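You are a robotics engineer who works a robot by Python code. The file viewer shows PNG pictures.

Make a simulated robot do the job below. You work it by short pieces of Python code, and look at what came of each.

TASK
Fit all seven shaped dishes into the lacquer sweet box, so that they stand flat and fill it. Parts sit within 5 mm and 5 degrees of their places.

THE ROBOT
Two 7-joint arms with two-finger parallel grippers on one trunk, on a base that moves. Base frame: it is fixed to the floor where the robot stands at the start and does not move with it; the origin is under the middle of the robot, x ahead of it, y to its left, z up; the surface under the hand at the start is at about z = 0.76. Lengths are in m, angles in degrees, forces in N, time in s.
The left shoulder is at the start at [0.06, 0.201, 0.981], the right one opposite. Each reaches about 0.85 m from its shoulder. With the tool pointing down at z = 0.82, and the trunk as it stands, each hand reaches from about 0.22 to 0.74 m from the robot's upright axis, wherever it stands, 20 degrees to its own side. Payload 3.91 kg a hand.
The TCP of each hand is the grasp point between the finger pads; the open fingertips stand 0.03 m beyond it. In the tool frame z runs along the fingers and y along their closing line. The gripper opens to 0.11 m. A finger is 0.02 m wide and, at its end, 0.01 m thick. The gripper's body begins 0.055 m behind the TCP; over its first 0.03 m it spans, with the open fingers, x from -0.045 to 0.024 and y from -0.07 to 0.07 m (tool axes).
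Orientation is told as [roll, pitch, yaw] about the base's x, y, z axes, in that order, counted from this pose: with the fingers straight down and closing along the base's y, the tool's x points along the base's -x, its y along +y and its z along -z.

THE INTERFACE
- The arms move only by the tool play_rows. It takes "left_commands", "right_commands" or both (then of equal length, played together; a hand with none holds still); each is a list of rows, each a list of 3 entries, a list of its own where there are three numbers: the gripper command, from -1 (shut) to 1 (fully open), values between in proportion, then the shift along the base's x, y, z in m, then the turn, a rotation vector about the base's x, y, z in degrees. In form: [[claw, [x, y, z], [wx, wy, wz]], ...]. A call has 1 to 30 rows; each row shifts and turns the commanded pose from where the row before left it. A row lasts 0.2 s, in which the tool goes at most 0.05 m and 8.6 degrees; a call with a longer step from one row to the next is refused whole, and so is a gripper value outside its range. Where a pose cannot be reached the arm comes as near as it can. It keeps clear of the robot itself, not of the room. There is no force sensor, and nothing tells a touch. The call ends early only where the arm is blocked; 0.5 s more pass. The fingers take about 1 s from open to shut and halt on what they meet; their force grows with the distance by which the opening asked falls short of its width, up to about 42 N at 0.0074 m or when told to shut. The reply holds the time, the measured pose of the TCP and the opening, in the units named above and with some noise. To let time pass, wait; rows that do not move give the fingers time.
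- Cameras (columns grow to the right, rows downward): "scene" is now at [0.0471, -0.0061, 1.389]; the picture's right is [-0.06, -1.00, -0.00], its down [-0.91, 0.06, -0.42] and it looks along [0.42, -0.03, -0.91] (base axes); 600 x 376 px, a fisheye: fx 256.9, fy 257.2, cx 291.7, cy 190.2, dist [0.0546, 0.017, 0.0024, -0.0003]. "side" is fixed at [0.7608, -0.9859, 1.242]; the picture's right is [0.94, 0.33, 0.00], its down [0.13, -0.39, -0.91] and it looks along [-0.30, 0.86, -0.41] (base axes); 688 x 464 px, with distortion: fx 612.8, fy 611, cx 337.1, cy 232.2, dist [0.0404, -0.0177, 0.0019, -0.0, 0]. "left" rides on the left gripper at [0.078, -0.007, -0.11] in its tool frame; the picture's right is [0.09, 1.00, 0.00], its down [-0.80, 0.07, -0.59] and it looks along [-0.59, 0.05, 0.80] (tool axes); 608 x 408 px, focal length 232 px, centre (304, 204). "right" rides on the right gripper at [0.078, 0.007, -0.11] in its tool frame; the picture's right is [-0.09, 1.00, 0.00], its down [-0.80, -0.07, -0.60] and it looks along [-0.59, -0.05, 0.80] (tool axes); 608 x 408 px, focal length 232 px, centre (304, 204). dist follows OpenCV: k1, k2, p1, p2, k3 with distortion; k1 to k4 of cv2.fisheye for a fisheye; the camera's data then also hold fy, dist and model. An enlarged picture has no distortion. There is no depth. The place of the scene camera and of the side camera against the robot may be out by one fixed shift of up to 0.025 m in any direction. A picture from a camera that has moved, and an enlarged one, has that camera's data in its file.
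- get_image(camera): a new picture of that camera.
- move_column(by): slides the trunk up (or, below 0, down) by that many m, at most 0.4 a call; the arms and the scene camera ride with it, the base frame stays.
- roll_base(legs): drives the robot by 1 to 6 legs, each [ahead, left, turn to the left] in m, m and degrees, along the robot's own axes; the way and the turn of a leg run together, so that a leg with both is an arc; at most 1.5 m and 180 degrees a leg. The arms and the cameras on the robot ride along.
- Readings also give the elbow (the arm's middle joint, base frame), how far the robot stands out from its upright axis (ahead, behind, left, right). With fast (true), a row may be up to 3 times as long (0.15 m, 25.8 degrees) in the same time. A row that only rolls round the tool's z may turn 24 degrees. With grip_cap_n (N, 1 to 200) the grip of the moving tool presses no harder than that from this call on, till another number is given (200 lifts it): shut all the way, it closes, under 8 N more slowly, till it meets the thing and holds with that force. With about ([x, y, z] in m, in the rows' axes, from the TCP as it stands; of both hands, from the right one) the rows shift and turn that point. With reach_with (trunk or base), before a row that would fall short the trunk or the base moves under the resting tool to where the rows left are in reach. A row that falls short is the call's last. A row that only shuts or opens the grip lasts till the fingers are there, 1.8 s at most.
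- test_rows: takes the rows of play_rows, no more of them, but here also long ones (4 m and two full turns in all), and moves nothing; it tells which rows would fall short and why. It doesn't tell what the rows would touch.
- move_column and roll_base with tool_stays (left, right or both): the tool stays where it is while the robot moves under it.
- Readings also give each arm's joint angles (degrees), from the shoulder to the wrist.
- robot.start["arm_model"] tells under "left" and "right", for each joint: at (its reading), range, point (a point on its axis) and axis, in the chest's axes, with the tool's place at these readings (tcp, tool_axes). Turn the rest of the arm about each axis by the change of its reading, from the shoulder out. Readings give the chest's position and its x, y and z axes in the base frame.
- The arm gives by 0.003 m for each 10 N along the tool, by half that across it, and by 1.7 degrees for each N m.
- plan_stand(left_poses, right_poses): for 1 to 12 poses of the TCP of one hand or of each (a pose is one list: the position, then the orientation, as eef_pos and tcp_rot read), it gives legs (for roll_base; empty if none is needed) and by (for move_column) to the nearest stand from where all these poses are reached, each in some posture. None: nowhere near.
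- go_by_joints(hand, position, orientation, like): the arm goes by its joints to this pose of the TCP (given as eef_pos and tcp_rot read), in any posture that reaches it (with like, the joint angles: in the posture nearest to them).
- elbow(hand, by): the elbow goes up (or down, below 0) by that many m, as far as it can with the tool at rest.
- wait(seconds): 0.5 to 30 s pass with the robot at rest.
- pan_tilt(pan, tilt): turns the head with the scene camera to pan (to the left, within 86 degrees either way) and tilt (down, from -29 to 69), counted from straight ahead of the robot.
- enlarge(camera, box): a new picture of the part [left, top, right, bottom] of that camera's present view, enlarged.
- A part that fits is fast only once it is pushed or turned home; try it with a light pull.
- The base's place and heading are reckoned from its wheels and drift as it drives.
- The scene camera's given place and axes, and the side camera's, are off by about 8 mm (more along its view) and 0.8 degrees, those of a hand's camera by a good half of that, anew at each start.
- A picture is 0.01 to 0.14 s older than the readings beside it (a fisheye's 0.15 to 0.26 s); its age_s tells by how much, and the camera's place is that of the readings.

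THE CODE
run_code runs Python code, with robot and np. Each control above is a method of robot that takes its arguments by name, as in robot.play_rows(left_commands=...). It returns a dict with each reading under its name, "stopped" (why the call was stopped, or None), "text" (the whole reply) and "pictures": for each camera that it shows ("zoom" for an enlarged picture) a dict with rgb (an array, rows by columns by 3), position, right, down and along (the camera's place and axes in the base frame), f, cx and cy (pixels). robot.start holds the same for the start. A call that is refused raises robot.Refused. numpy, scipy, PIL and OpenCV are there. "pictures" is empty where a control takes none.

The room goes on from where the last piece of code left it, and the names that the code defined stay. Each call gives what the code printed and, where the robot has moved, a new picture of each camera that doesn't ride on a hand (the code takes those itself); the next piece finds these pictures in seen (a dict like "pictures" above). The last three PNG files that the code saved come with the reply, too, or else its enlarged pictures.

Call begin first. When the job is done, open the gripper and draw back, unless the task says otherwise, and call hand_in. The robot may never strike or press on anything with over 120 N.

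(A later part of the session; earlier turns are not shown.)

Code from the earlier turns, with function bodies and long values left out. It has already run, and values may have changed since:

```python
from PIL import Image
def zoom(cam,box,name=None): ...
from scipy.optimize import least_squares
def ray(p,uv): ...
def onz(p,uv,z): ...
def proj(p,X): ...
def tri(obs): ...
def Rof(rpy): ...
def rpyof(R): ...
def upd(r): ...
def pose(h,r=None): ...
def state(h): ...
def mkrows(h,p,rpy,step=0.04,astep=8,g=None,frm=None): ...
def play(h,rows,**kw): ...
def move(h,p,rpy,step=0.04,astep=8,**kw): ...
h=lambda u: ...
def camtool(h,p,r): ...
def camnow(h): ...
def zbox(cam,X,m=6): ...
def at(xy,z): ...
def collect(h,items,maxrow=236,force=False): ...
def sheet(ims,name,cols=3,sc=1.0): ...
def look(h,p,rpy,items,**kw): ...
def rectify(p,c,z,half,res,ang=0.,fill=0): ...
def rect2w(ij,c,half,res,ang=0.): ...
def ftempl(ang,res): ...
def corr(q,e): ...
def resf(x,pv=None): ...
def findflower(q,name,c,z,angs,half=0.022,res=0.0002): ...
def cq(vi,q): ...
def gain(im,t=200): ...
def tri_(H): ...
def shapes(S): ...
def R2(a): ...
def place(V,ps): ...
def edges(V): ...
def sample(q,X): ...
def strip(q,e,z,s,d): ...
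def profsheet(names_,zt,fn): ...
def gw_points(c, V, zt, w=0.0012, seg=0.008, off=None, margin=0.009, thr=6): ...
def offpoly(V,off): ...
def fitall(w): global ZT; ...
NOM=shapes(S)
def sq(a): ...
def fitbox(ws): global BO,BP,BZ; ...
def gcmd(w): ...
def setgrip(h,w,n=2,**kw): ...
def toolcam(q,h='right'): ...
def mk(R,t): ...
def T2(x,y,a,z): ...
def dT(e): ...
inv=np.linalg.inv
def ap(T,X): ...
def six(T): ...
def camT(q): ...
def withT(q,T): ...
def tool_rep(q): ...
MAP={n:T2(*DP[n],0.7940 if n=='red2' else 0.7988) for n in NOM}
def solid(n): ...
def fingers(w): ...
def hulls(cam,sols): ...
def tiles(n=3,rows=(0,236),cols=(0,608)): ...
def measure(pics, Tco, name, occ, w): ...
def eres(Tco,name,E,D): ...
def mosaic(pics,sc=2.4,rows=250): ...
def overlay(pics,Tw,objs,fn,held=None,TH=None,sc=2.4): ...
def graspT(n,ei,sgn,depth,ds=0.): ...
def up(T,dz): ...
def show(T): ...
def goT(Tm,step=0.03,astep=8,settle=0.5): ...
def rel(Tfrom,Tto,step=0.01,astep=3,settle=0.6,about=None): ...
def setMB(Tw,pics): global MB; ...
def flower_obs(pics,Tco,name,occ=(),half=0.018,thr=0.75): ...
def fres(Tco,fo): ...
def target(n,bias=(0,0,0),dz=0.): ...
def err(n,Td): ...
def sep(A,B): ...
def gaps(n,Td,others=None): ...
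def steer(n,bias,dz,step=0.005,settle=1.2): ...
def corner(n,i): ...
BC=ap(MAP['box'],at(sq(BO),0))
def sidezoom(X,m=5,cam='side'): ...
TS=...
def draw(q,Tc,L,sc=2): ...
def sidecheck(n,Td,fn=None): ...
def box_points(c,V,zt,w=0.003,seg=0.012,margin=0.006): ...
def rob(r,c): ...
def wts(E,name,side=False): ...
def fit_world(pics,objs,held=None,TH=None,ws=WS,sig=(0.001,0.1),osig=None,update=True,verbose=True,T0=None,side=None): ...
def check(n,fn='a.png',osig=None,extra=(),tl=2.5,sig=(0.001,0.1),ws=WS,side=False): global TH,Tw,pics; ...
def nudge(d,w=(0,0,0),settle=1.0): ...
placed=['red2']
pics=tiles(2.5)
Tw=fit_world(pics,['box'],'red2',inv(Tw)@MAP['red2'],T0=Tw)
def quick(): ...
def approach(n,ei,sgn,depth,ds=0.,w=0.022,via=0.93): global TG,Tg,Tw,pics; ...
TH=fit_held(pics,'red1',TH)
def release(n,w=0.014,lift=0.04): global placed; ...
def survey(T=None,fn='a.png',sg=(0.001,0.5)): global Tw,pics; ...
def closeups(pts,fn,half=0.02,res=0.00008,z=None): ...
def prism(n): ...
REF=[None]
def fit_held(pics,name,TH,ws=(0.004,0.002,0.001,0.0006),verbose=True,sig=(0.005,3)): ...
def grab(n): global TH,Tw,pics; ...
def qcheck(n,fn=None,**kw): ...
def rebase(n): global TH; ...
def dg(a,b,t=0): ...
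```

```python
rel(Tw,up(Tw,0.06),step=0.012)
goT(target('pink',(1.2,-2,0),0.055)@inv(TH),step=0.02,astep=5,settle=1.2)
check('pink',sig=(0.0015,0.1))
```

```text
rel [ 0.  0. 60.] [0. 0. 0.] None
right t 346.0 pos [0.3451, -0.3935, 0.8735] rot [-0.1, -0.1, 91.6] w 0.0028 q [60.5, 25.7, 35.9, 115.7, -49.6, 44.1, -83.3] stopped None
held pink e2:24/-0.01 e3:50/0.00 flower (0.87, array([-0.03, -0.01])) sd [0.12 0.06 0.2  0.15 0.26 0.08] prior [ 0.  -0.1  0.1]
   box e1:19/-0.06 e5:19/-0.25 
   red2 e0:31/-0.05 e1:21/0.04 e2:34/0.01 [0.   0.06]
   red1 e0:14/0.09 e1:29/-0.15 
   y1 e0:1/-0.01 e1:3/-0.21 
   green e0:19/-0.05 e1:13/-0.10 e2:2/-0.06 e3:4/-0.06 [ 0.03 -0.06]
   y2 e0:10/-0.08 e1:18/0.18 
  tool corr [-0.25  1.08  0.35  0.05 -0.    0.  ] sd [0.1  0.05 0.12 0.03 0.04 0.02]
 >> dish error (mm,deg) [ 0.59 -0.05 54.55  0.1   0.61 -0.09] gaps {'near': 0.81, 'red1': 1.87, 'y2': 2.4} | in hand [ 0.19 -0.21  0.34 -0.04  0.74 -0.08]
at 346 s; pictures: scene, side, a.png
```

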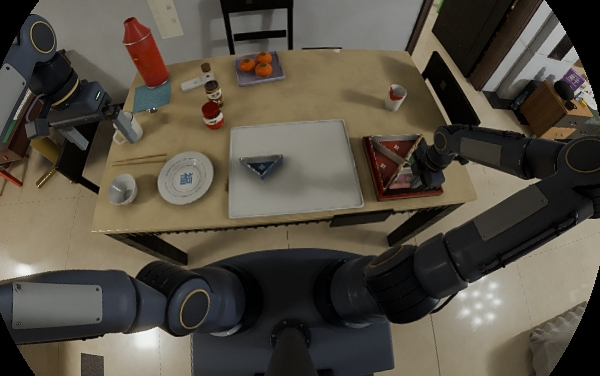

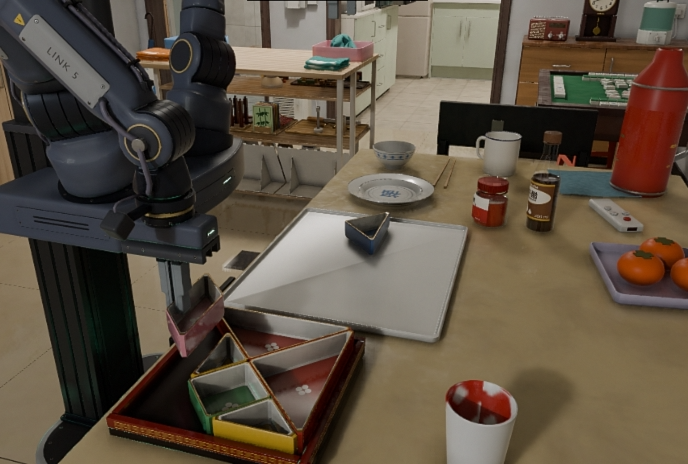

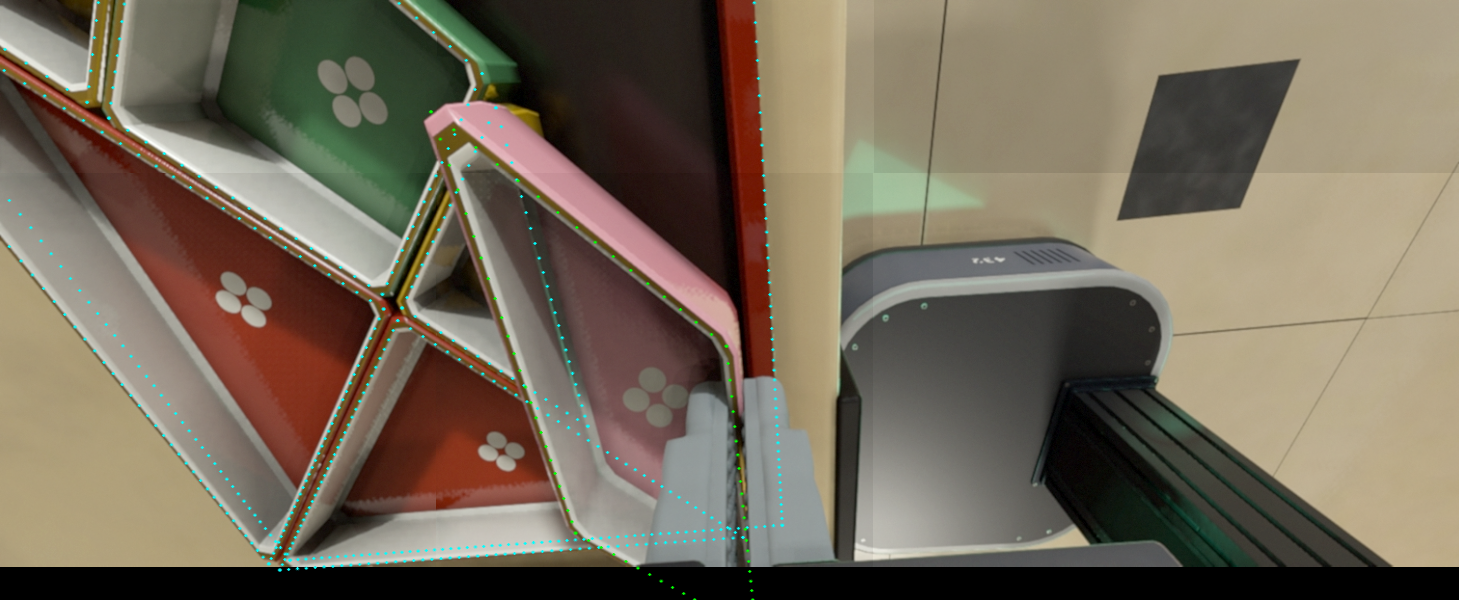

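```python
steer('pink',(1.2,-1.5,0),0.037); qcheck('pink')
steer('pink',(1.2,-1.3,0),0.026); qcheck('pink')
steer('pink',(1.2,-1.0,0),0.015); qcheck('pink')
steer('pink',(1.1,-0.2,0),0.007); qcheck('pink')
steer('pink',(1.0,0.7,0),0.0025); check('pink',sig=(0.0015,0.1))
```

```text
rel [  0.52  -1.45 -17.83] [-0.08 -0.61  0.09] None
  tool corr [-1.52  0.09  0.17 -0.03  0.04 -0.03] sd [0.09 0.04 0.12 0.03 0.04 0.03]
 >> dish error (mm,deg) [ 2.76 -2.66 37.07  0.05  0.1  -0.08] gaps {'near': 3.29, 'red1': 2.2, 'green': 4.19, 'y2': 0.23} | in hand [ 0.26 -0.21  0.24 -0.05  0.95 -0.08]
rel [ -1.62   1.29 -11.12] [-0.05 -0.1   0.08] None
  tool corr [-0.72  0.72 -0.64  0.08  0.04 -0.05] sd [0.09 0.05 0.12 0.03 0.04 0.03]
 >> dish error (mm,deg) [ 0.01 -1.07 26.28 -0.01  0.27 -0.09] gaps {'near': 0.44, 'red1': 3.0, 'y2': 2.98} | in hand [ 0.32 -0.22  0.15 -0.05  1.14 -0.09]
rel [  1.13   0.06 -11.4 ] [ 0.02 -0.27  0.09] None
  tool corr [-0.46 -0.35  0.8  -0.    0.04 -0.  ] sd [0.09 0.05 0.11 0.03 0.05 0.03]
 >> dish error (mm,deg) [ 1.78 -1.   14.89 -0.05  0.04  0.41] gaps {'near': 1.85, 'red1': 1.88, 'green': 5.78, 'y2': 0.96} | in hand [ 0.37 -0.22  0.09 -0.05  1.29 -0.09]
rel [-0.72  0.95 -7.91] [ 0.05 -0.04 -0.41] None
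  tool corr [-1.29  0.75  0.53 -0.    0.02  0.01] sd [0.09 0.05 0.11 0.03 0.05 0.03]
 >> dish error (mm,deg) [ 0.58  0.31  6.57 -0.04  0.34 -0.08] gaps {'near': 0.97, 'red1': 1.63, 'y2': 2.42} | in hand [ 0.42 -0.22  0.01 -0.05  1.48 -0.09]
rel [ 0.33  0.35 -4.22] [ 0.05 -0.34  0.08] None
held pink e2:24/-0.01 e3:50/-0.00 flower (0.87, array([-0.03, -0.01])) sd [0.13 0.07 0.19 0.14 0.26 0.09] prior [ 0.  -0.   0.1]
   box e1:14/-0.10 e5:12/-0.26 
   red2 e0:15/-0.11 e2:5/-0.01 [0.05 0.02]
   red1 e1:14/-0.21 
   green e0:18/-0.05 e1:18/-0.19 [ 0.13 -0.02]
   y2 e0:18/-0.11 e1:15/0.07 e2:44/0.04 
  tool corr [-0.48  0.25 -0.1   0.06  0.    0.02] sd [0.09 0.05 0.11 0.03 0.05 0.03]
 >> dish error (mm,deg) [ 1.38  0.85  2.12 -0.06  0.12 -0.08] gaps {'near': 1.89, 'red1': 0.68, 'y2': 1.62} | in hand [ 0.46 -0.22 -0.05 -0.05  1.62 -0.09]
at 357 s; pictures: scene, side, a.png
```

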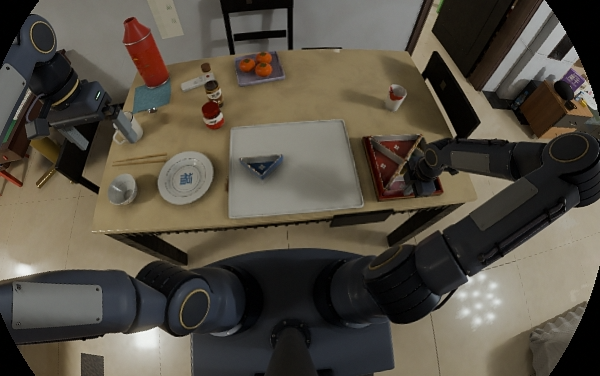

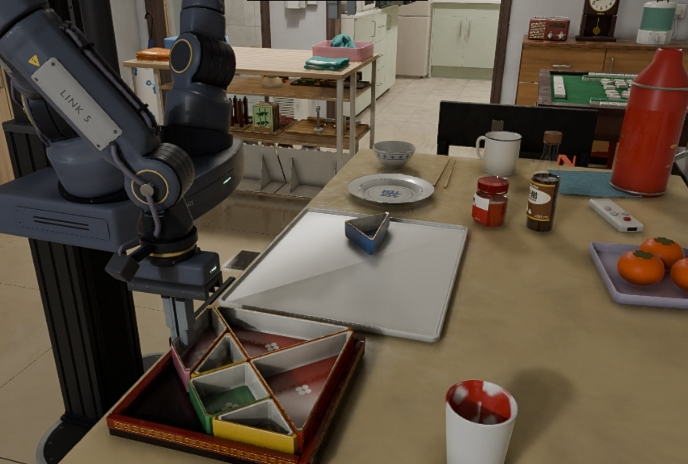

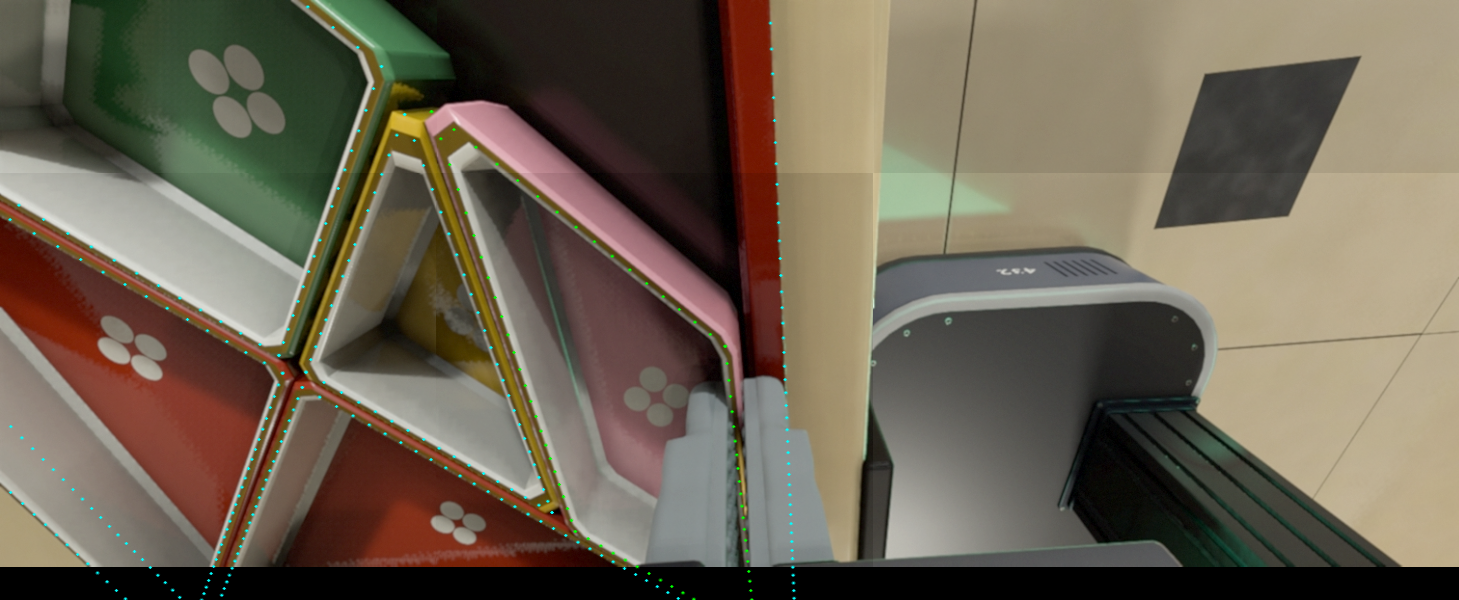

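```python
steer('pink',(1.2,0.8,0),-0.0007); qcheck('pink')
release('pink'); survey()
for b in (0,0.4,0.8,1.0): print(b,gaps('blue',target('blue',(b,b,0))))
```

```text
rel [-0.2  -0.11 -2.88] [ 0.06 -0.12  0.08] None
  tool corr [-0.27  0.44  1.18  0.01  0.07 -0.09] sd [0.09 0.06 0.11 0.03 0.06 0.04]
 >> dish error (mm,deg) [ 1.09  0.57 -0.33 -0.06 -0.22 -0.11] gaps {'near': 1.67, 'red1': 0.98, 'y2': 1.76} | in hand [ 0.48 -0.23 -0.08 -0.05  1.68 -0.09]
open 0.0137
right t 365.6 pos [0.484, -0.4277, 0.9605] rot [0.0, 18.0, 2.0] w 0.0137 q [30.6, 42.1, 20.2, 65.6, -37.0, 89.2, -7.2] stopped None
   box e0:1/-0.07 e1:40/0.01 e2:19/-0.00 e5:18/-0.08 e6:16/0.23 
   red2 e0:34/-0.01 e1:47/0.00 
   red1 e0:46/0.01 e1:29/-0.01 e2:29/0.02 
   y1 e0:14/0.07 e1:13/0.09 e2:11/0.15 [-0.03  0.02]
   green e0:22/-0.06 e1:38/-0.02 e2:18/-0.07 e3:14/-0.02 [-0.05 -0.07]
   y2 e0:32/0.13 e1:29/0.10 e2:32/0.19 [ 0.09 -0.09]
   pink e0:10/-0.01 e1:23/0.00 e2:20/-0.02 e3:33/0.01 [-0.05 -0.02]
  tool corr [ 0.22  0.2   0.81 -0.05  0.15 -0.05] sd [0.23 0.23 0.1  0.05 0.06 0.04]
   red2 moved [ 0.03 -0.14 -0.03] sd [0.1  0.16 0.07]
   red1 moved [-0.07 -0.08 -0.05] sd [0.11 0.11 0.06]
   y1 moved [ 0.12 -0.07  0.11] sd [0.13 0.13 0.1 ]
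   green moved [ 0.05 -0.06 -0.02] sd [0.08 0.12 0.09]
   y2 moved [-0.02  0.06 -0.  ] sd [0.09 0.1  0.11]
   pink moved [-0.01 -0.16  0.02] sd [0.09 0.09 0.06]
red2 [-0.48  0.57  0.05] {'far': 1.0, 'red1': 0.46, 'y1': 1.19, 'green': 0.18, 'y2': 3.51}
red1 [ 0.82  0.53 -0.  ] {'left': 0.09, 'red2': 0.46, 'y2': 0.71, 'pink': 1.28}
y1 [ 0.36  0.16 -0.1 ] {'right': 0.7, 'red2': 1.19, 'green': 0.48}
green [ 1.56  0.1  -0.28] {'right': 2.79, 'red2': 0.18, 'y1': 0.48, 'y2': 1.6}
y2 [1.66 0.71 0.14] {'red2': 3.51, 'red1': 0.71, 'green': 1.6, 'pink': 1.93}
pink [ 1.09  0.42 -0.09] {'near': 1.67, 'red1': 1.28, 'y2': 1.93}
0 {'near': 0.62, 'right': 0.62, 'green': 2.53, 'pink': 2.45}
0.4 {'near': 1.02, 'right': 1.02, 'green': 1.96, 'pink': 1.89}
0.8 {'near': 1.42, 'right': 1.42, 'green': 1.4, 'pink': 1.32}
1.0 {'near': 1.62, 'right': 1.62, 'green': 1.11, 'pink': 1.04}
at 368 s; pictures: scene, side, a.png
```

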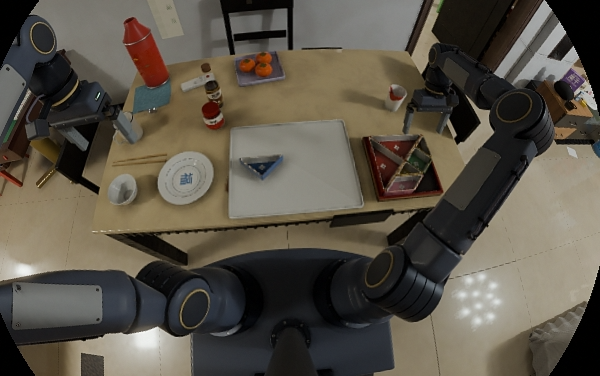

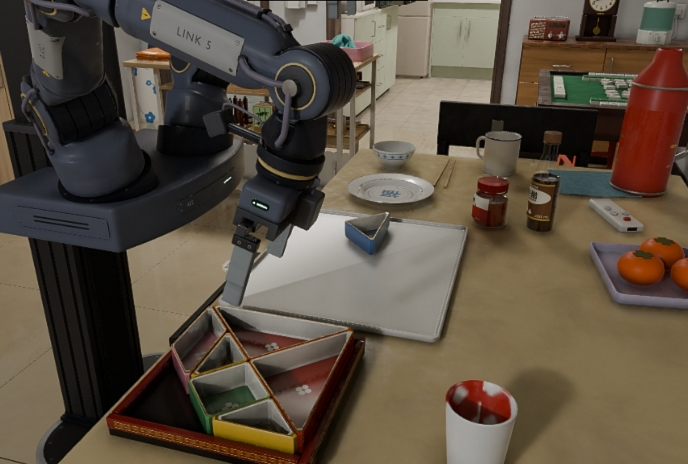

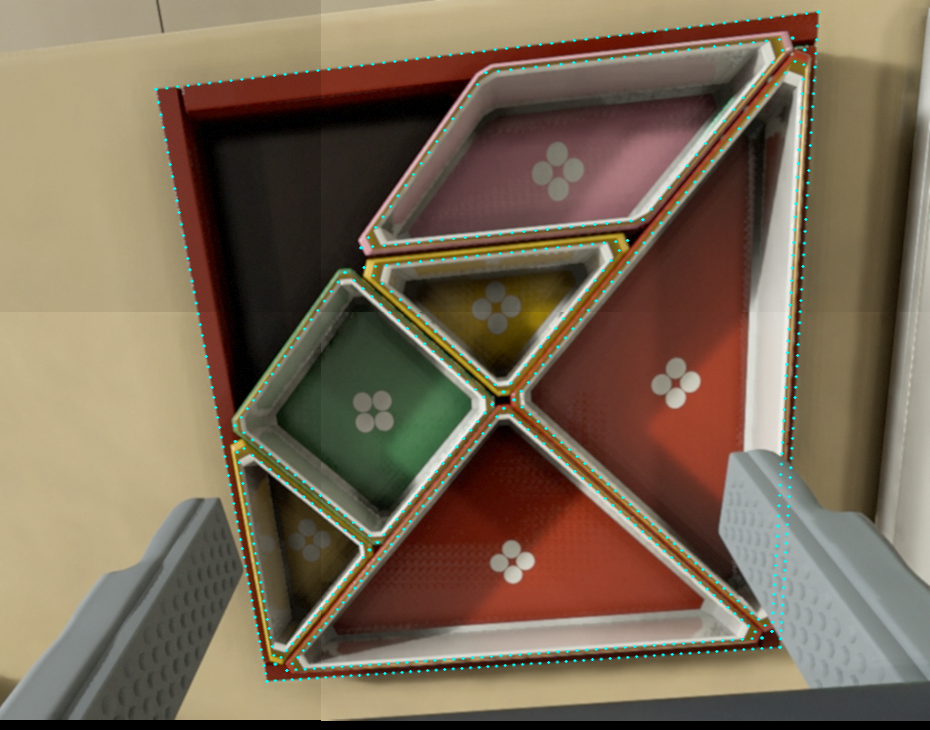

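```python
REF[0]=None
goT(mk(Rof([0,0,0]),[0.44,-0.28,0.94]))
approach('blue',1,-1,0.0168,w=0.020)
```

```text
right t 370.4 pos [0.4407, -0.2794, 0.9437] rot [0.4, 0.1, -0.2] w 0.1097 q [25.4, 26.8, 24.3, 104.1, -37.4, 56.2, 19.4] stopped None
grasp [  0.451    0.0378   0.812    0.       0.     -43.2122]
right t 376.3 pos [0.4498, 0.0363, 0.9286] rot [-0.7, -0.2, -43.0] w 0.0195 q [-19.7, 51.3, 18.9, 88.5, -36.9, 60.3, 100.2] stopped None
right t 379.1 pos [0.4502, 0.0372, 0.8419] rot [0.2, 0.3, -43.5] w 0.0195 q [-19.5, 60.0, 13.8, 90.2, -40.8, 48.4, 103.3] stopped None
   blue e0:44/-0.06 e1:19/0.04 e2:37/0.01 [-0.14  0.12]
  tool corr [-0.61 -0.45 -1.04  0.04 -0.09  0.01] sd [0.3  0.3  0.18 0.09 0.09 0.08]
   blue moved [-0.01  0.07  0.  ] sd [0.29 0.29 0.08]
tool vs hover [-0.05 -0.19 -1.88 -0.09  0.23  0.18]
at 379 s; pictures: scene, side, a.png
```

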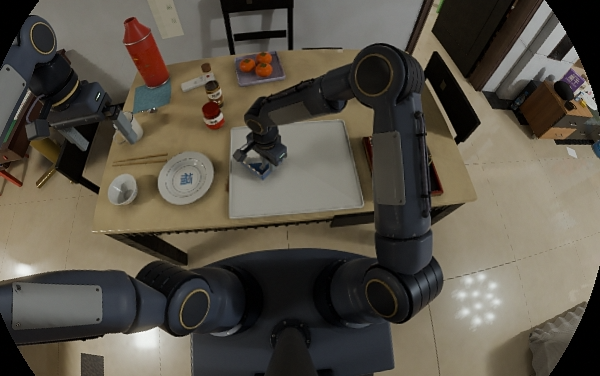

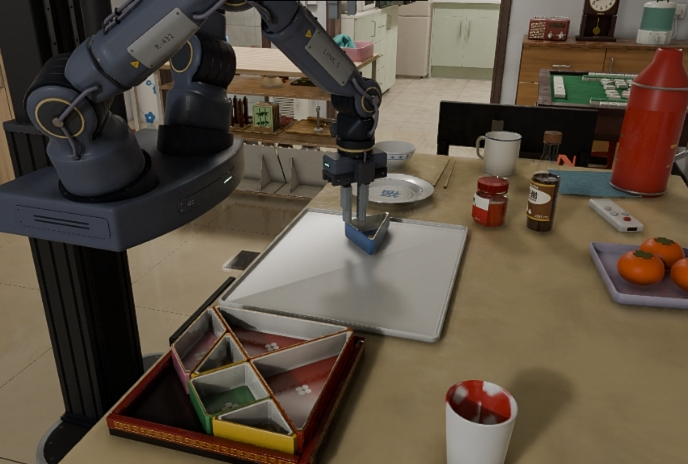

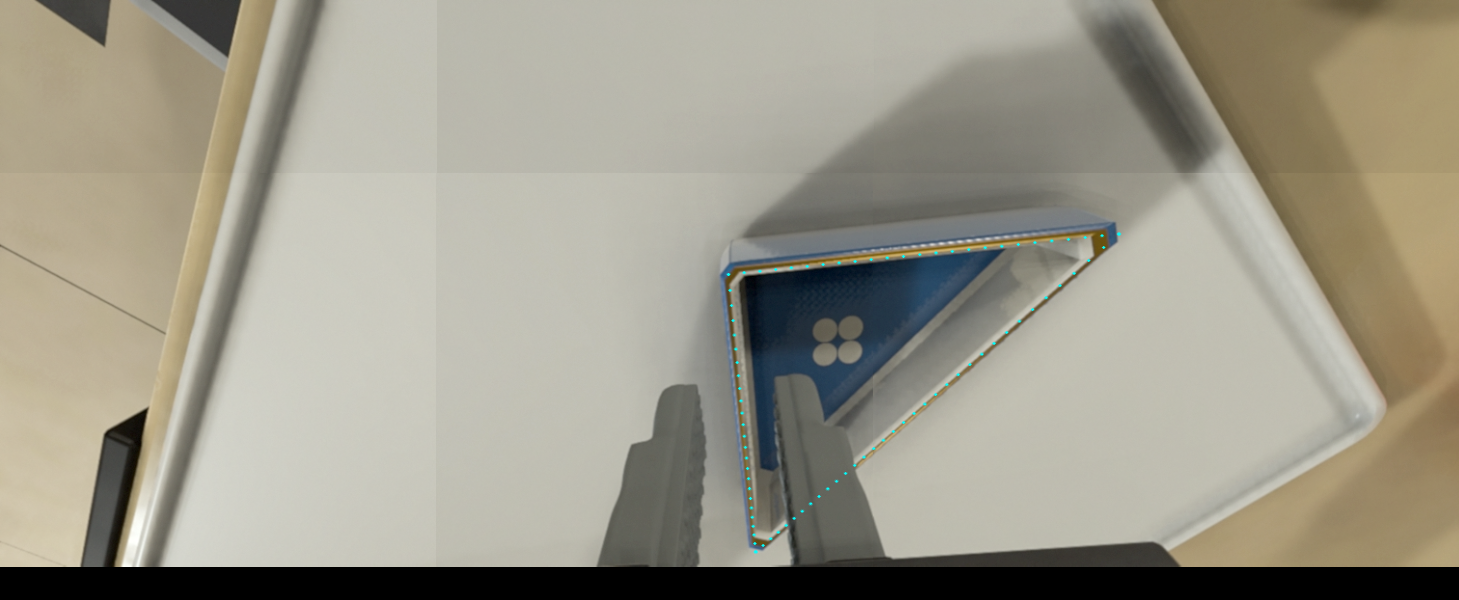

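```python
grab('blue'); rebase('blue')
```

```text
rel [  0.09   0.17 -30.68] [-0.23 -0.11  0.18] None
tool in grasp frame [ 0.62 -1.3   0.97 -0.24 -0.18  0.23]
rel [1.35 0.52 0.97] [-0.05  0.29  0.23] None
tool in grasp frame [ 0.06  0.86  0.37  0.07  0.   -0.09]
width 0.0027
rel [ 0.  0. 15.] [0. 0. 0.] None
right t 388.9 pos [0.4511, 0.0375, 0.8257] rot [-0.1, 0.1, -43.1] w 0.0027 q [-19.2, 62.2, 13.7, 89.4, -42.4, 47.7, 104.0] stopped None
held blue e0:42/-0.03 e1:2/-0.00 e2:29/0.01 flower (0.87, array([-0.1 ,  0.06])) sd [0.06 0.05 0.12 0.11 0.15 0.08] prior [ 3.5  2.2 -0.9]
held vs plan [-0.35  0.58 -0.28  0.1   0.08  0.05]
rebased [-0.42  0.61 -0.22  0.06  0.09 -0.04]
at 389 s; pictures: scene, side, a.png
```

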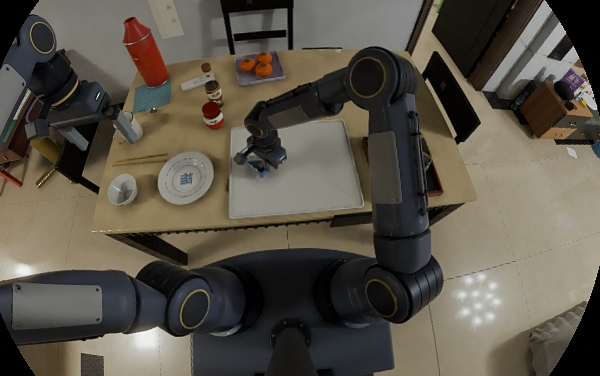

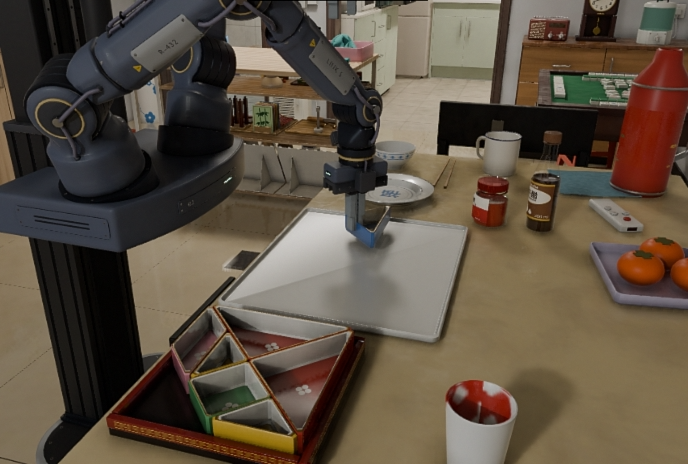

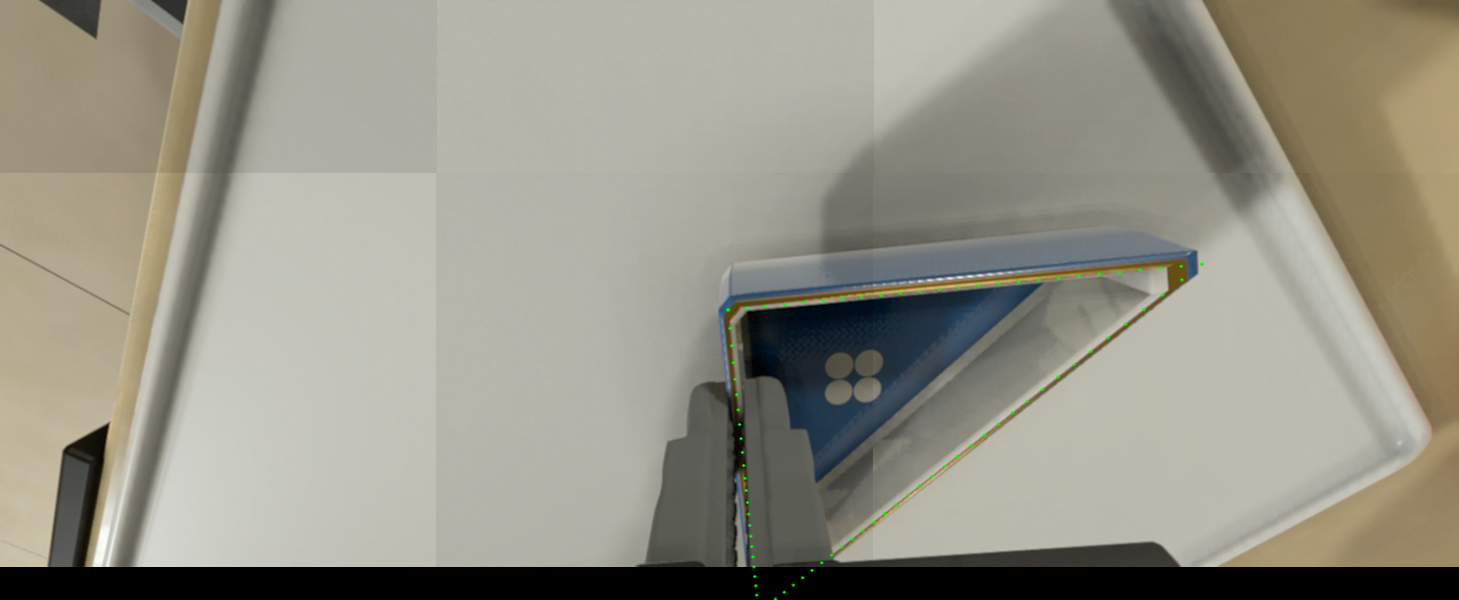

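```python
rel(Tw,up(Tw,0.065),step=0.012)
goT(T2(0.43,-0.22,25,0.885)@inv(TH),step=0.025,astep=6)
goT(target('blue',(0,0,0),0.055)@inv(TH),step=0.02,astep=5,settle=1.2)
check('blue',sig=(0.0015,0.1))
```

```text
rel [ 0.  0. 65.] [0. 0. 0.] None
right t 395.3 pos [0.4168, -0.2535, 0.8988] rot [0.2, 0.0, -19.9] w 0.0027 q [21.2, 29.8, 19.7, 111.5, -42.1, 47.1, 47.0] stopped None
right t 400.4 pos [0.3825, -0.5277, 0.8734] rot [0.1, 0.0, 1.4] w 0.0027 q [59.1, 33.0, 23.5, 89.6, -36.1, 51.4, -21.2] stopped None
held blue e0:42/0.01 e1:2/-0.01 e2:30/0.01 flower (0.98, array([-0.12, -0.06])) sd [0.06 0.05 0.12 0.11 0.14 0.08] prior [ 1.4 -0.3 -0.1]
   box e1:35/-0.03 e2:12/0.16 e5:1/-0.17 e6:2/0.00 
   red1 e0:2/-0.05 e2:25/0.00 [0.05 0.01]
   green e1:10/-0.07 
   y2 e0:10/-0.17 e1:10/0.05 e2:14/0.12 
   pink e0:20/-0.04 e1:34/-0.14 e3:16/-0.00 
  tool corr [-1.25  1.17  0.79 -0.   -0.04  0.  ] sd [0.12 0.08 0.16 0.04 0.05 0.03]
 >> dish error (mm,deg) [-1.53 -0.46 53.87 -1.25 -0.17 -0.26] gaps {'near': -1.06, 'right': -0.86, 'green': 4.24, 'pink': 3.65} | in hand [-0.32  1.11 -0.86 -0.91  0.92 -0.06]
at 400 s; pictures: scene, side, a.png
```

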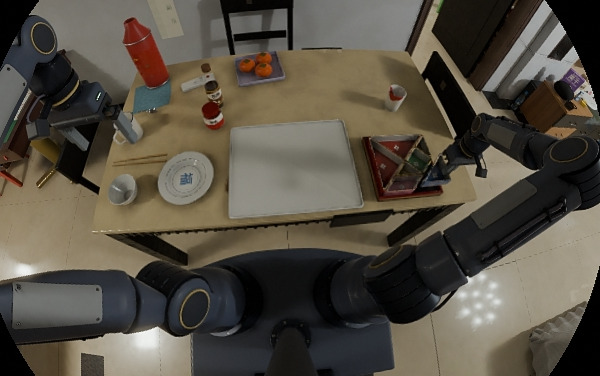

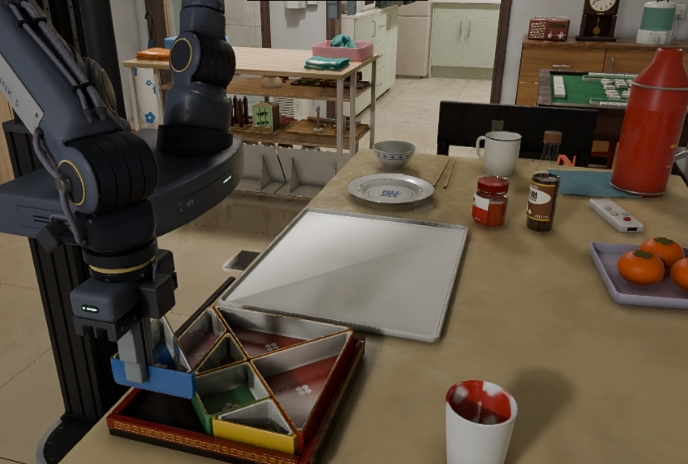

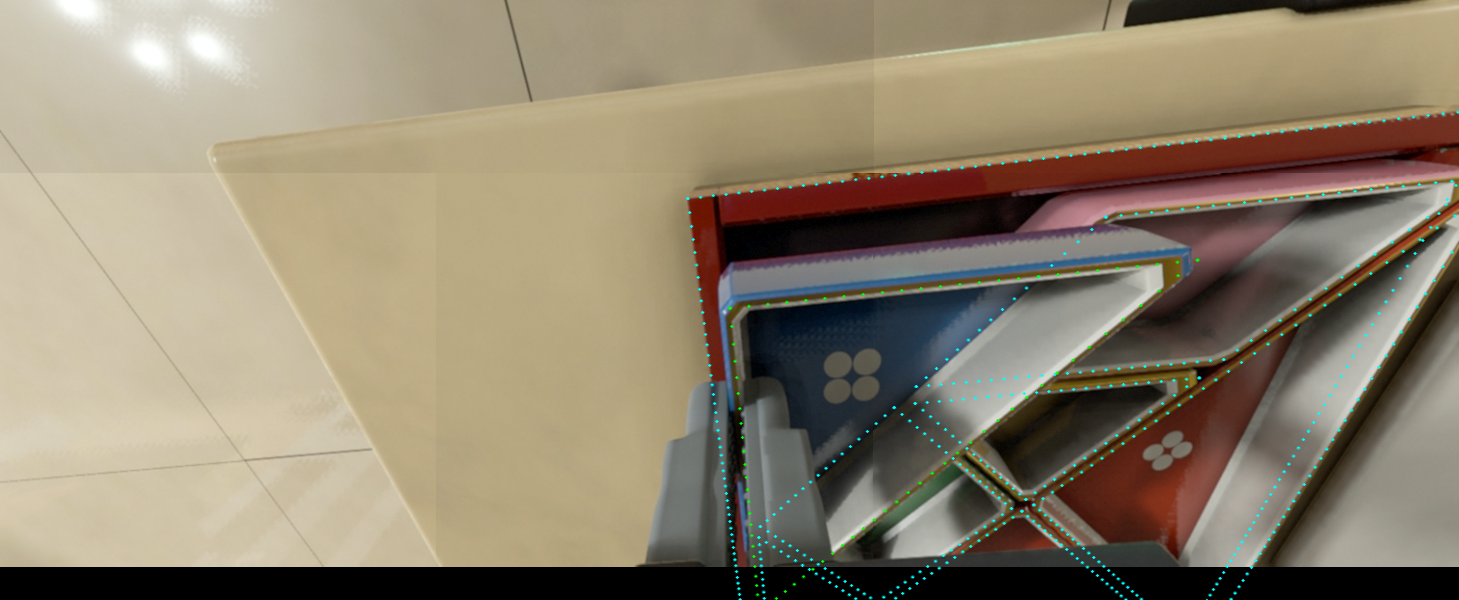

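```python
def steer2(n,prev,new,dz,g=0.55):
    e=err(n,Tw@TH); b=[new[i]+(1-g)*(e[j]-prev[i]) for i,j in((0,0),(1,1),(2,5))]
    return steer(n,b,dz)
steer('blue',(0.2,0.2,0),0.040); qcheck('blue')
steer2('blue',(0.2,0.2,0),(0.2,0.2,0),0.030); qcheck('blue')
steer2('blue',(0.2,0.2,0),(0.6,0.6,0),0.021); qcheck('blue')
steer2('blue',(0.6,0.6,0),(0.7,0.7,0),0.014); check('blue',sig=(0.0015,0.1))
```

```text
rel [  1.91   0.42 -14.63] [1.24 0.2  0.26] None
  tool corr [-0.21  0.84  0.81 -0.01  0.01  0.03] sd [0.13 0.07 0.15 0.04 0.06 0.04]
 >> dish error (mm,deg) [ 2.07  1.16 39.47 -0.36 -0.1   0.1 ] gaps {'near': 2.58, 'right': 1.51, 'green': 0.11, 'pink': 0.18} | in hand [-0.28  1.17 -1.02 -1.09  1.1  -0.06]
rel [-1.02 -0.64 -9.7 ] [ 0.35  0.11 -0.06] None
  tool corr [-0.23 -0.42  0.14 -0.06  0.01  0.06] sd [0.12 0.06 0.15 0.04 0.06 0.04]
 >> dish error (mm,deg) [ 0.83  1.8  30.92 -0.2  -0.11  0.11] gaps {'near': 1.33, 'right': 2.24, 'green': 0.54, 'pink': 0.6} | in hand [-0.23  1.22 -1.15 -1.26  1.27 -0.06]
rel [  0.05  -0.53 -10.04] [ 0.2   0.12 -0.06] None
  tool corr [ 0.51  1.43 -0.52 -0.1  -0.09 -0.01] sd [0.1  0.06 0.14 0.04 0.05 0.03]
 >> dish error (mm,deg) [ 0.49  0.4  21.88 -0.02 -0.04  0.11] gaps {'near': 0.99, 'right': 0.95, 'green': 1.75, 'pink': 1.82} | in hand [-0.18  1.27 -1.3  -1.43  1.45 -0.06]
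rel [ 0.12  0.2  -7.89] [ 0.02  0.04 -0.06] None
held blue e0:42/0.01 e1:2/-0.01 e2:30/0.01 flower (0.97, array([-0.13, -0.07])) sd [0.06 0.04 0.12 0.11 0.14 0.08] prior [ 1.5 -0.4 -0.1]
   box e1:33/-0.06 e2:8/0.18 e6:6/-0.08 
   red1 e2:9/-0.01 [0.18 0.04]
   green e1:6/-0.04 
   y2 e0:6/-0.09 e1:4/0.06 e2:18/0.16 
   pink e0:9/0.01 e1:20/-0.10 e3:17/0.03 
  tool corr [-0.47  0.55  0.51  0.1  -0.09 -0.04] sd [0.1  0.06 0.13 0.04 0.05 0.03]
 >> dish error (mm,deg) [-0.48  0.48 12.92 -0.22 -0.05  0.11] gaps {'near': 0.02, 'right': 0.91, 'green': 2.4, 'pink': 2.47} | in hand [-0.15  1.31 -1.42 -1.58  1.6  -0.07]
at 409 s; pictures: scene, side, a.png
```

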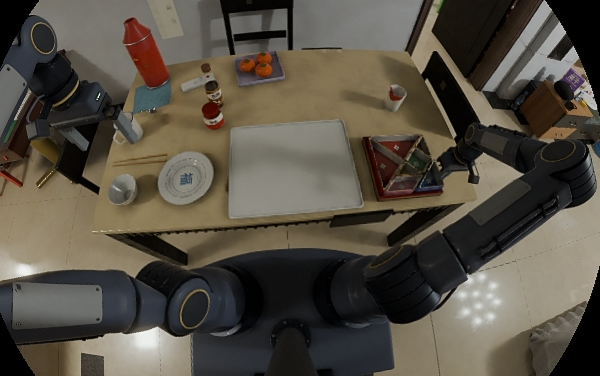

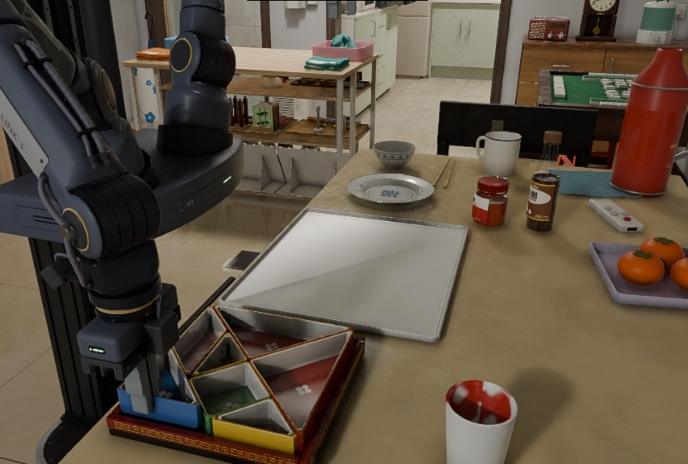

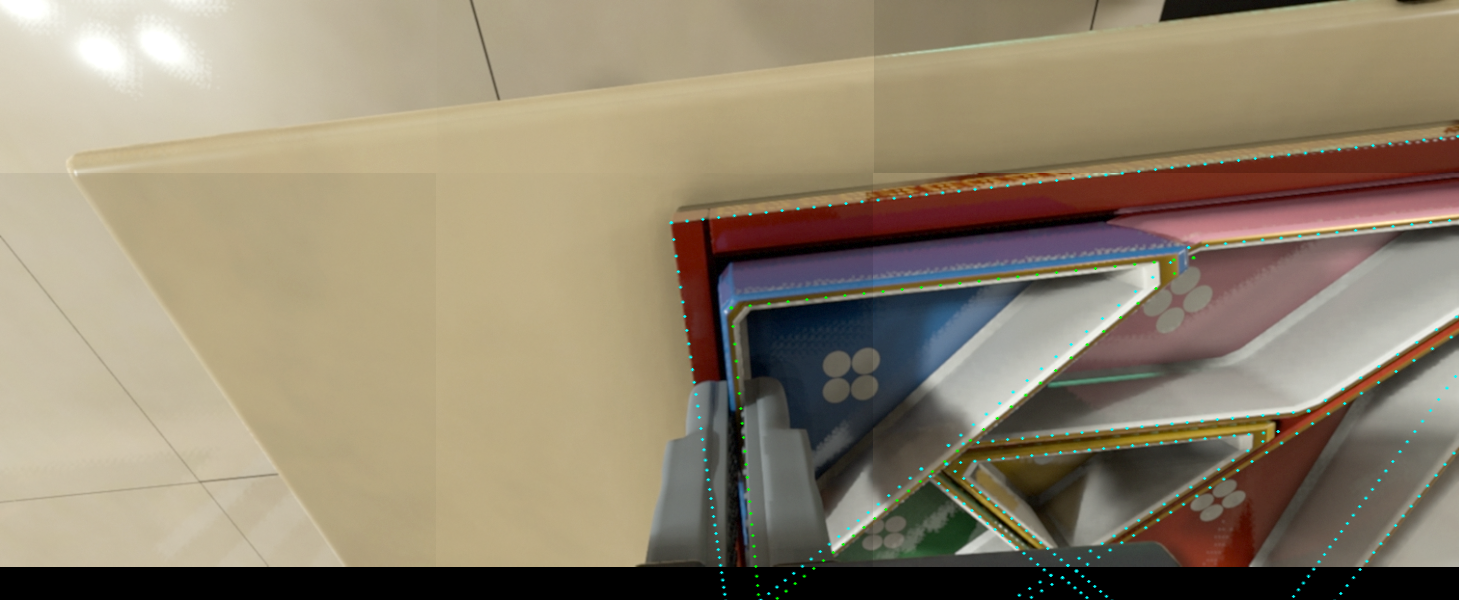

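```python
steer2('blue',(0.7,0.7,0),(0.8,0.7,0),0.0065,g=0.7); qcheck('blue')
steer2('blue',(0.8,0.7,0),(0.7,0.7,0),-0.0003); check('blue',sig=(0.0015,0.1))
```

```text
rel [ 0.89  0.13 -6.56] [ 0.22  0.05 -0.07] None
  tool corr [ 0.66  1.51 -0.3   0.03 -0.06  0.02] sd [0.09 0.06 0.13 0.04 0.05 0.03]
 >> dish error (mm,deg) [ 0.23  1.1   6.6  -0.35 -0.09  0.1 ] gaps {'near': 0.74, 'right': 1.45, 'green': 1.47, 'pink': 1.53} | in hand [-0.14  1.33 -1.46 -1.65  1.66 -0.07]
rel [ 0.21 -0.3  -7.12] [ 0.35  0.1  -0.05] None
held blue e0:42/0.01 e1:2/-0.01 e2:30/0.00 flower (0.96, array([-0.14, -0.07])) sd [0.06 0.04 0.12 0.11 0.14 0.08] prior [ 1.5 -0.4 -0.1]
   box e1:29/-0.05 e2:8/0.22 e6:6/-0.05 
   red1 e2:3/-0.01 
   y2 e0:2/-0.15 e1:2/0.04 e2:14/0.17 
   pink e0:2/0.01 e1:14/-0.08 e2:12/-0.02 e3:18/0.02 [0.08 0.  ]
  tool corr [-0.97  0.19  0.44 -0.05 -0.15  0.01] sd [0.1  0.06 0.12 0.04 0.06 0.04]
 >> dish error (mm,deg) [ 1.22  1.23 -0.11  0.12  0.33  0.06] gaps {'near': 1.57, 'right': 1.82, 'green': 0.72, 'pink': 0.73} | in hand [-0.13  1.33 -1.49 -1.68  1.69 -0.08]
at 413 s; pictures: scene, side, a.png
```

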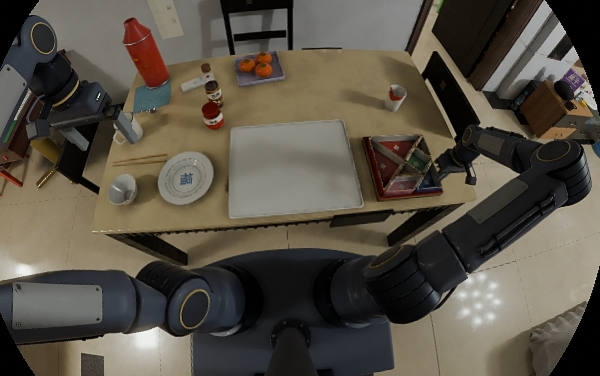

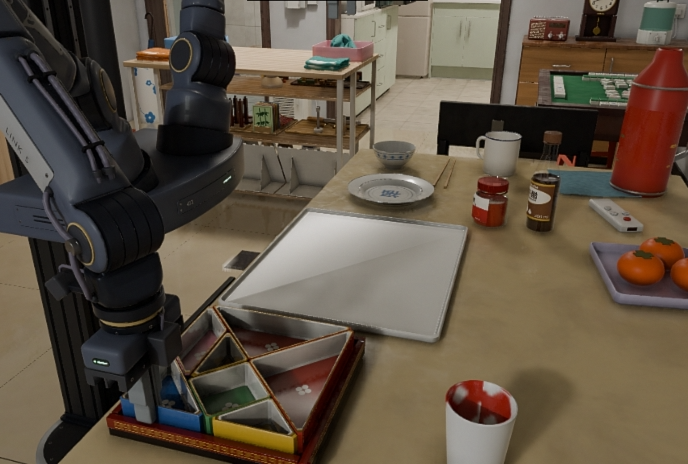

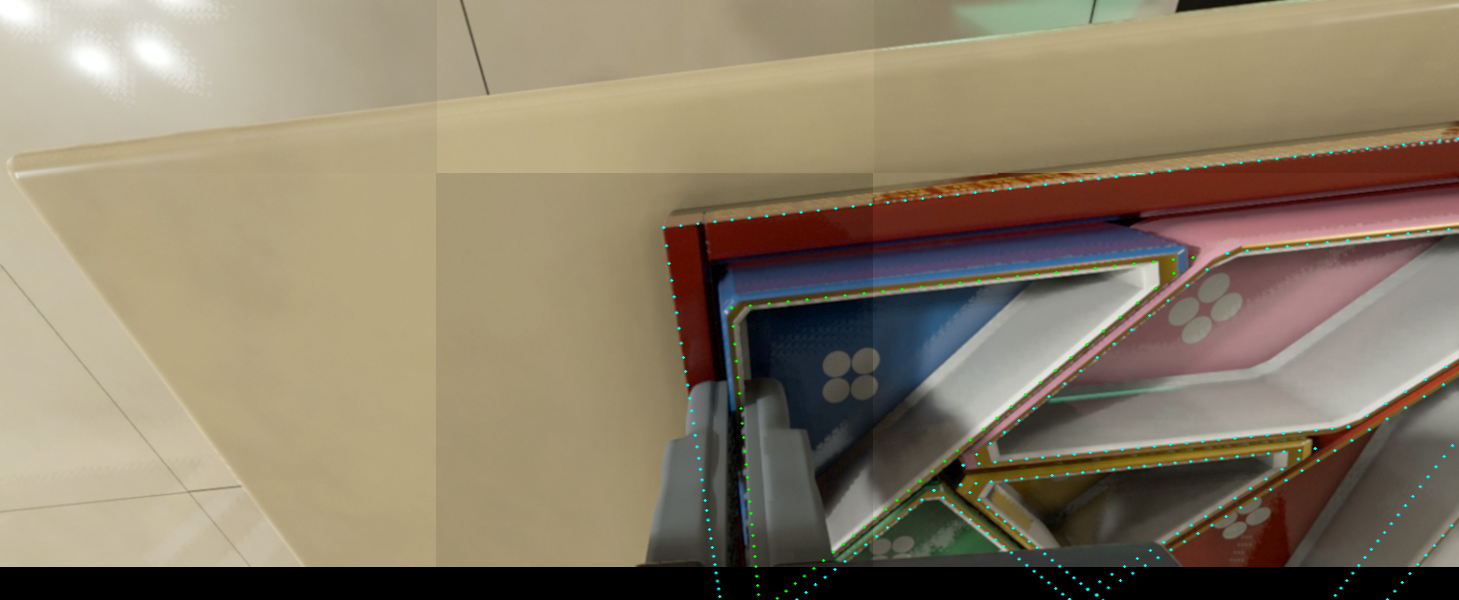

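```python
release('blue'); survey(); REF[0]=None
for n in placed:
    T=fit_held(pics,n,inv(Tw)@MAP[n],ws=(0.001,0.0006),verbose=False); print(n,'6-dof error',err(n,Tw@T))
q=sidezoom(np.r_[BC,BC+[0,0,0.022],BC-[0,0,0.02]],m=8)
Image.fromarray(draw(q,TS,[],sc=2)).save('b.png')
for n in placed:
    qq=sidezoom(ap(MAP[n],at(NOM[n],0)),m=8); E,D,UV=measure([qq],inv(MAP[n])@TS,n,[],0.002)
    s_=least_squares(lambda e:eres(inv(up(MAP[n],e[0]/1000))@TS,n,E,D)*1000,[0.],loss='soft_l1',f_scale=0.3); print(n,'side view rim height offset mm %.2f'%s_.x[0],len(E))
```

```text
open 0.0136
right t 418.6 pos [0.4813, -0.4263, 0.9628] rot [-0.2, 18.2, 1.9] w 0.0136 q [31.7, 41.9, 22.0, 66.4, -38.1, 89.5, -6.2] stopped None
   box e0:1/-0.03 e1:39/0.00 e2:19/0.01 
   red2 e0:35/-0.00 e1:47/-0.01 
   red1 e0:46/0.01 e1:31/-0.02 e2:29/0.00 
   y1 e0:14/0.07 e1:12/0.09 e2:9/0.15 [0.01 0.  ]
   green e0:22/-0.04 e1:38/-0.01 e2:19/-0.05 e3:14/-0.01 [-0.04 -0.1 ]
   y2 e0:34/0.13 e1:29/0.11 e2:32/0.21 [ 0.13 -0.07]
   pink e0:10/0.00 e1:23/0.02 e2:20/-0.01 e3:33/0.02 [-0.05 -0.02]
   blue e0:23/-0.06 e1:21/-0.08 e2:45/-0.07 [-0.25 -0.03]
  tool corr [-0.6   0.17  0.66 -0.01  0.13 -0.01] sd [0.22 0.21 0.09 0.05 0.05 0.04]
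   red2 moved [0.08 0.12 0.02] sd [0.1  0.15 0.07]
   red1 moved [ 0.08 -0.04  0.02] sd [0.1  0.11 0.06]
   y1 moved [-0.08  0.14 -0.02] sd [0.13 0.13 0.1 ]
   green moved [0.03 0.11 0.03] sd [0.08 0.11 0.09]
   y2 moved [-0.08 -0.06  0.04] sd [0.09 0.1  0.11]
   pink moved [0.04 0.04 0.01] sd [0.09 0.09 0.06]
   blue moved [-0.61  0.15  0.05] sd [0.09 0.1  0.07]
red2 [-0.39  0.68  0.07] {'far': 0.89, 'red1': 0.47, 'y1': 1.18, 'green': 0.22, 'y2': 3.52}
red1 [0.86 0.6  0.02] {'left': -0.01, 'red2': 0.47, 'y2': 0.71, 'pink': 1.28}
y1 [ 0.49  0.23 -0.12] {'right': 0.76, 'red2': 1.18, 'green': 0.52}
green [ 1.65  0.15 -0.24] {'right': 2.85, 'red2': 0.22, 'y1': 0.52, 'y2': 1.6, 'blue': 1.39}
y2 [1.74 0.76 0.18] {'red2': 3.52, 'red1': 0.71, 'green': 1.6, 'pink': 1.94}
pink [ 1.13  0.45 -0.08] {'near': 1.71, 'red1': 1.28, 'y2': 1.94, 'blue': 1.4}
blue [0.68 0.91 0.11] {'near': 1.18, 'right': 1.47, 'green': 1.39, 'pink': 1.4}
red2 6-dof error [-0.28  0.72 -2.27  0.06 -0.64  0.07]
red1 6-dof error [ 0.86  0.63 -0.19  0.19 -0.06  0.  ]
y1 6-dof error [ 0.12  0.65  1.57  0.   -0.06 -0.03]
green 6-dof error [ 1.66  0.12 -0.19 -0.01  0.02 -0.24]
y2 6-dof error [1.86 0.7  2.17 0.19 0.13 0.13]
pink 6-dof error [ 1.13  0.47 -0.02 -0.08  0.2  -0.08]
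blue 6-dof error [ 0.43  0.69 -0.91 -0.35  0.15  0.14]
red2 side view rim height offset mm -0.14 85
red1 side view rim height offset mm -0.13 65
y1 side view rim height offset mm -0.26 22
green side view rim height offset mm 0.02 43
y2 side view rim height offset mm -0.14 28
pink side view rim height offset mm 0.05 47
blue side view rim height offset mm -0.15 52
at 421 s; pictures: scene, side, a.png, b.png
```

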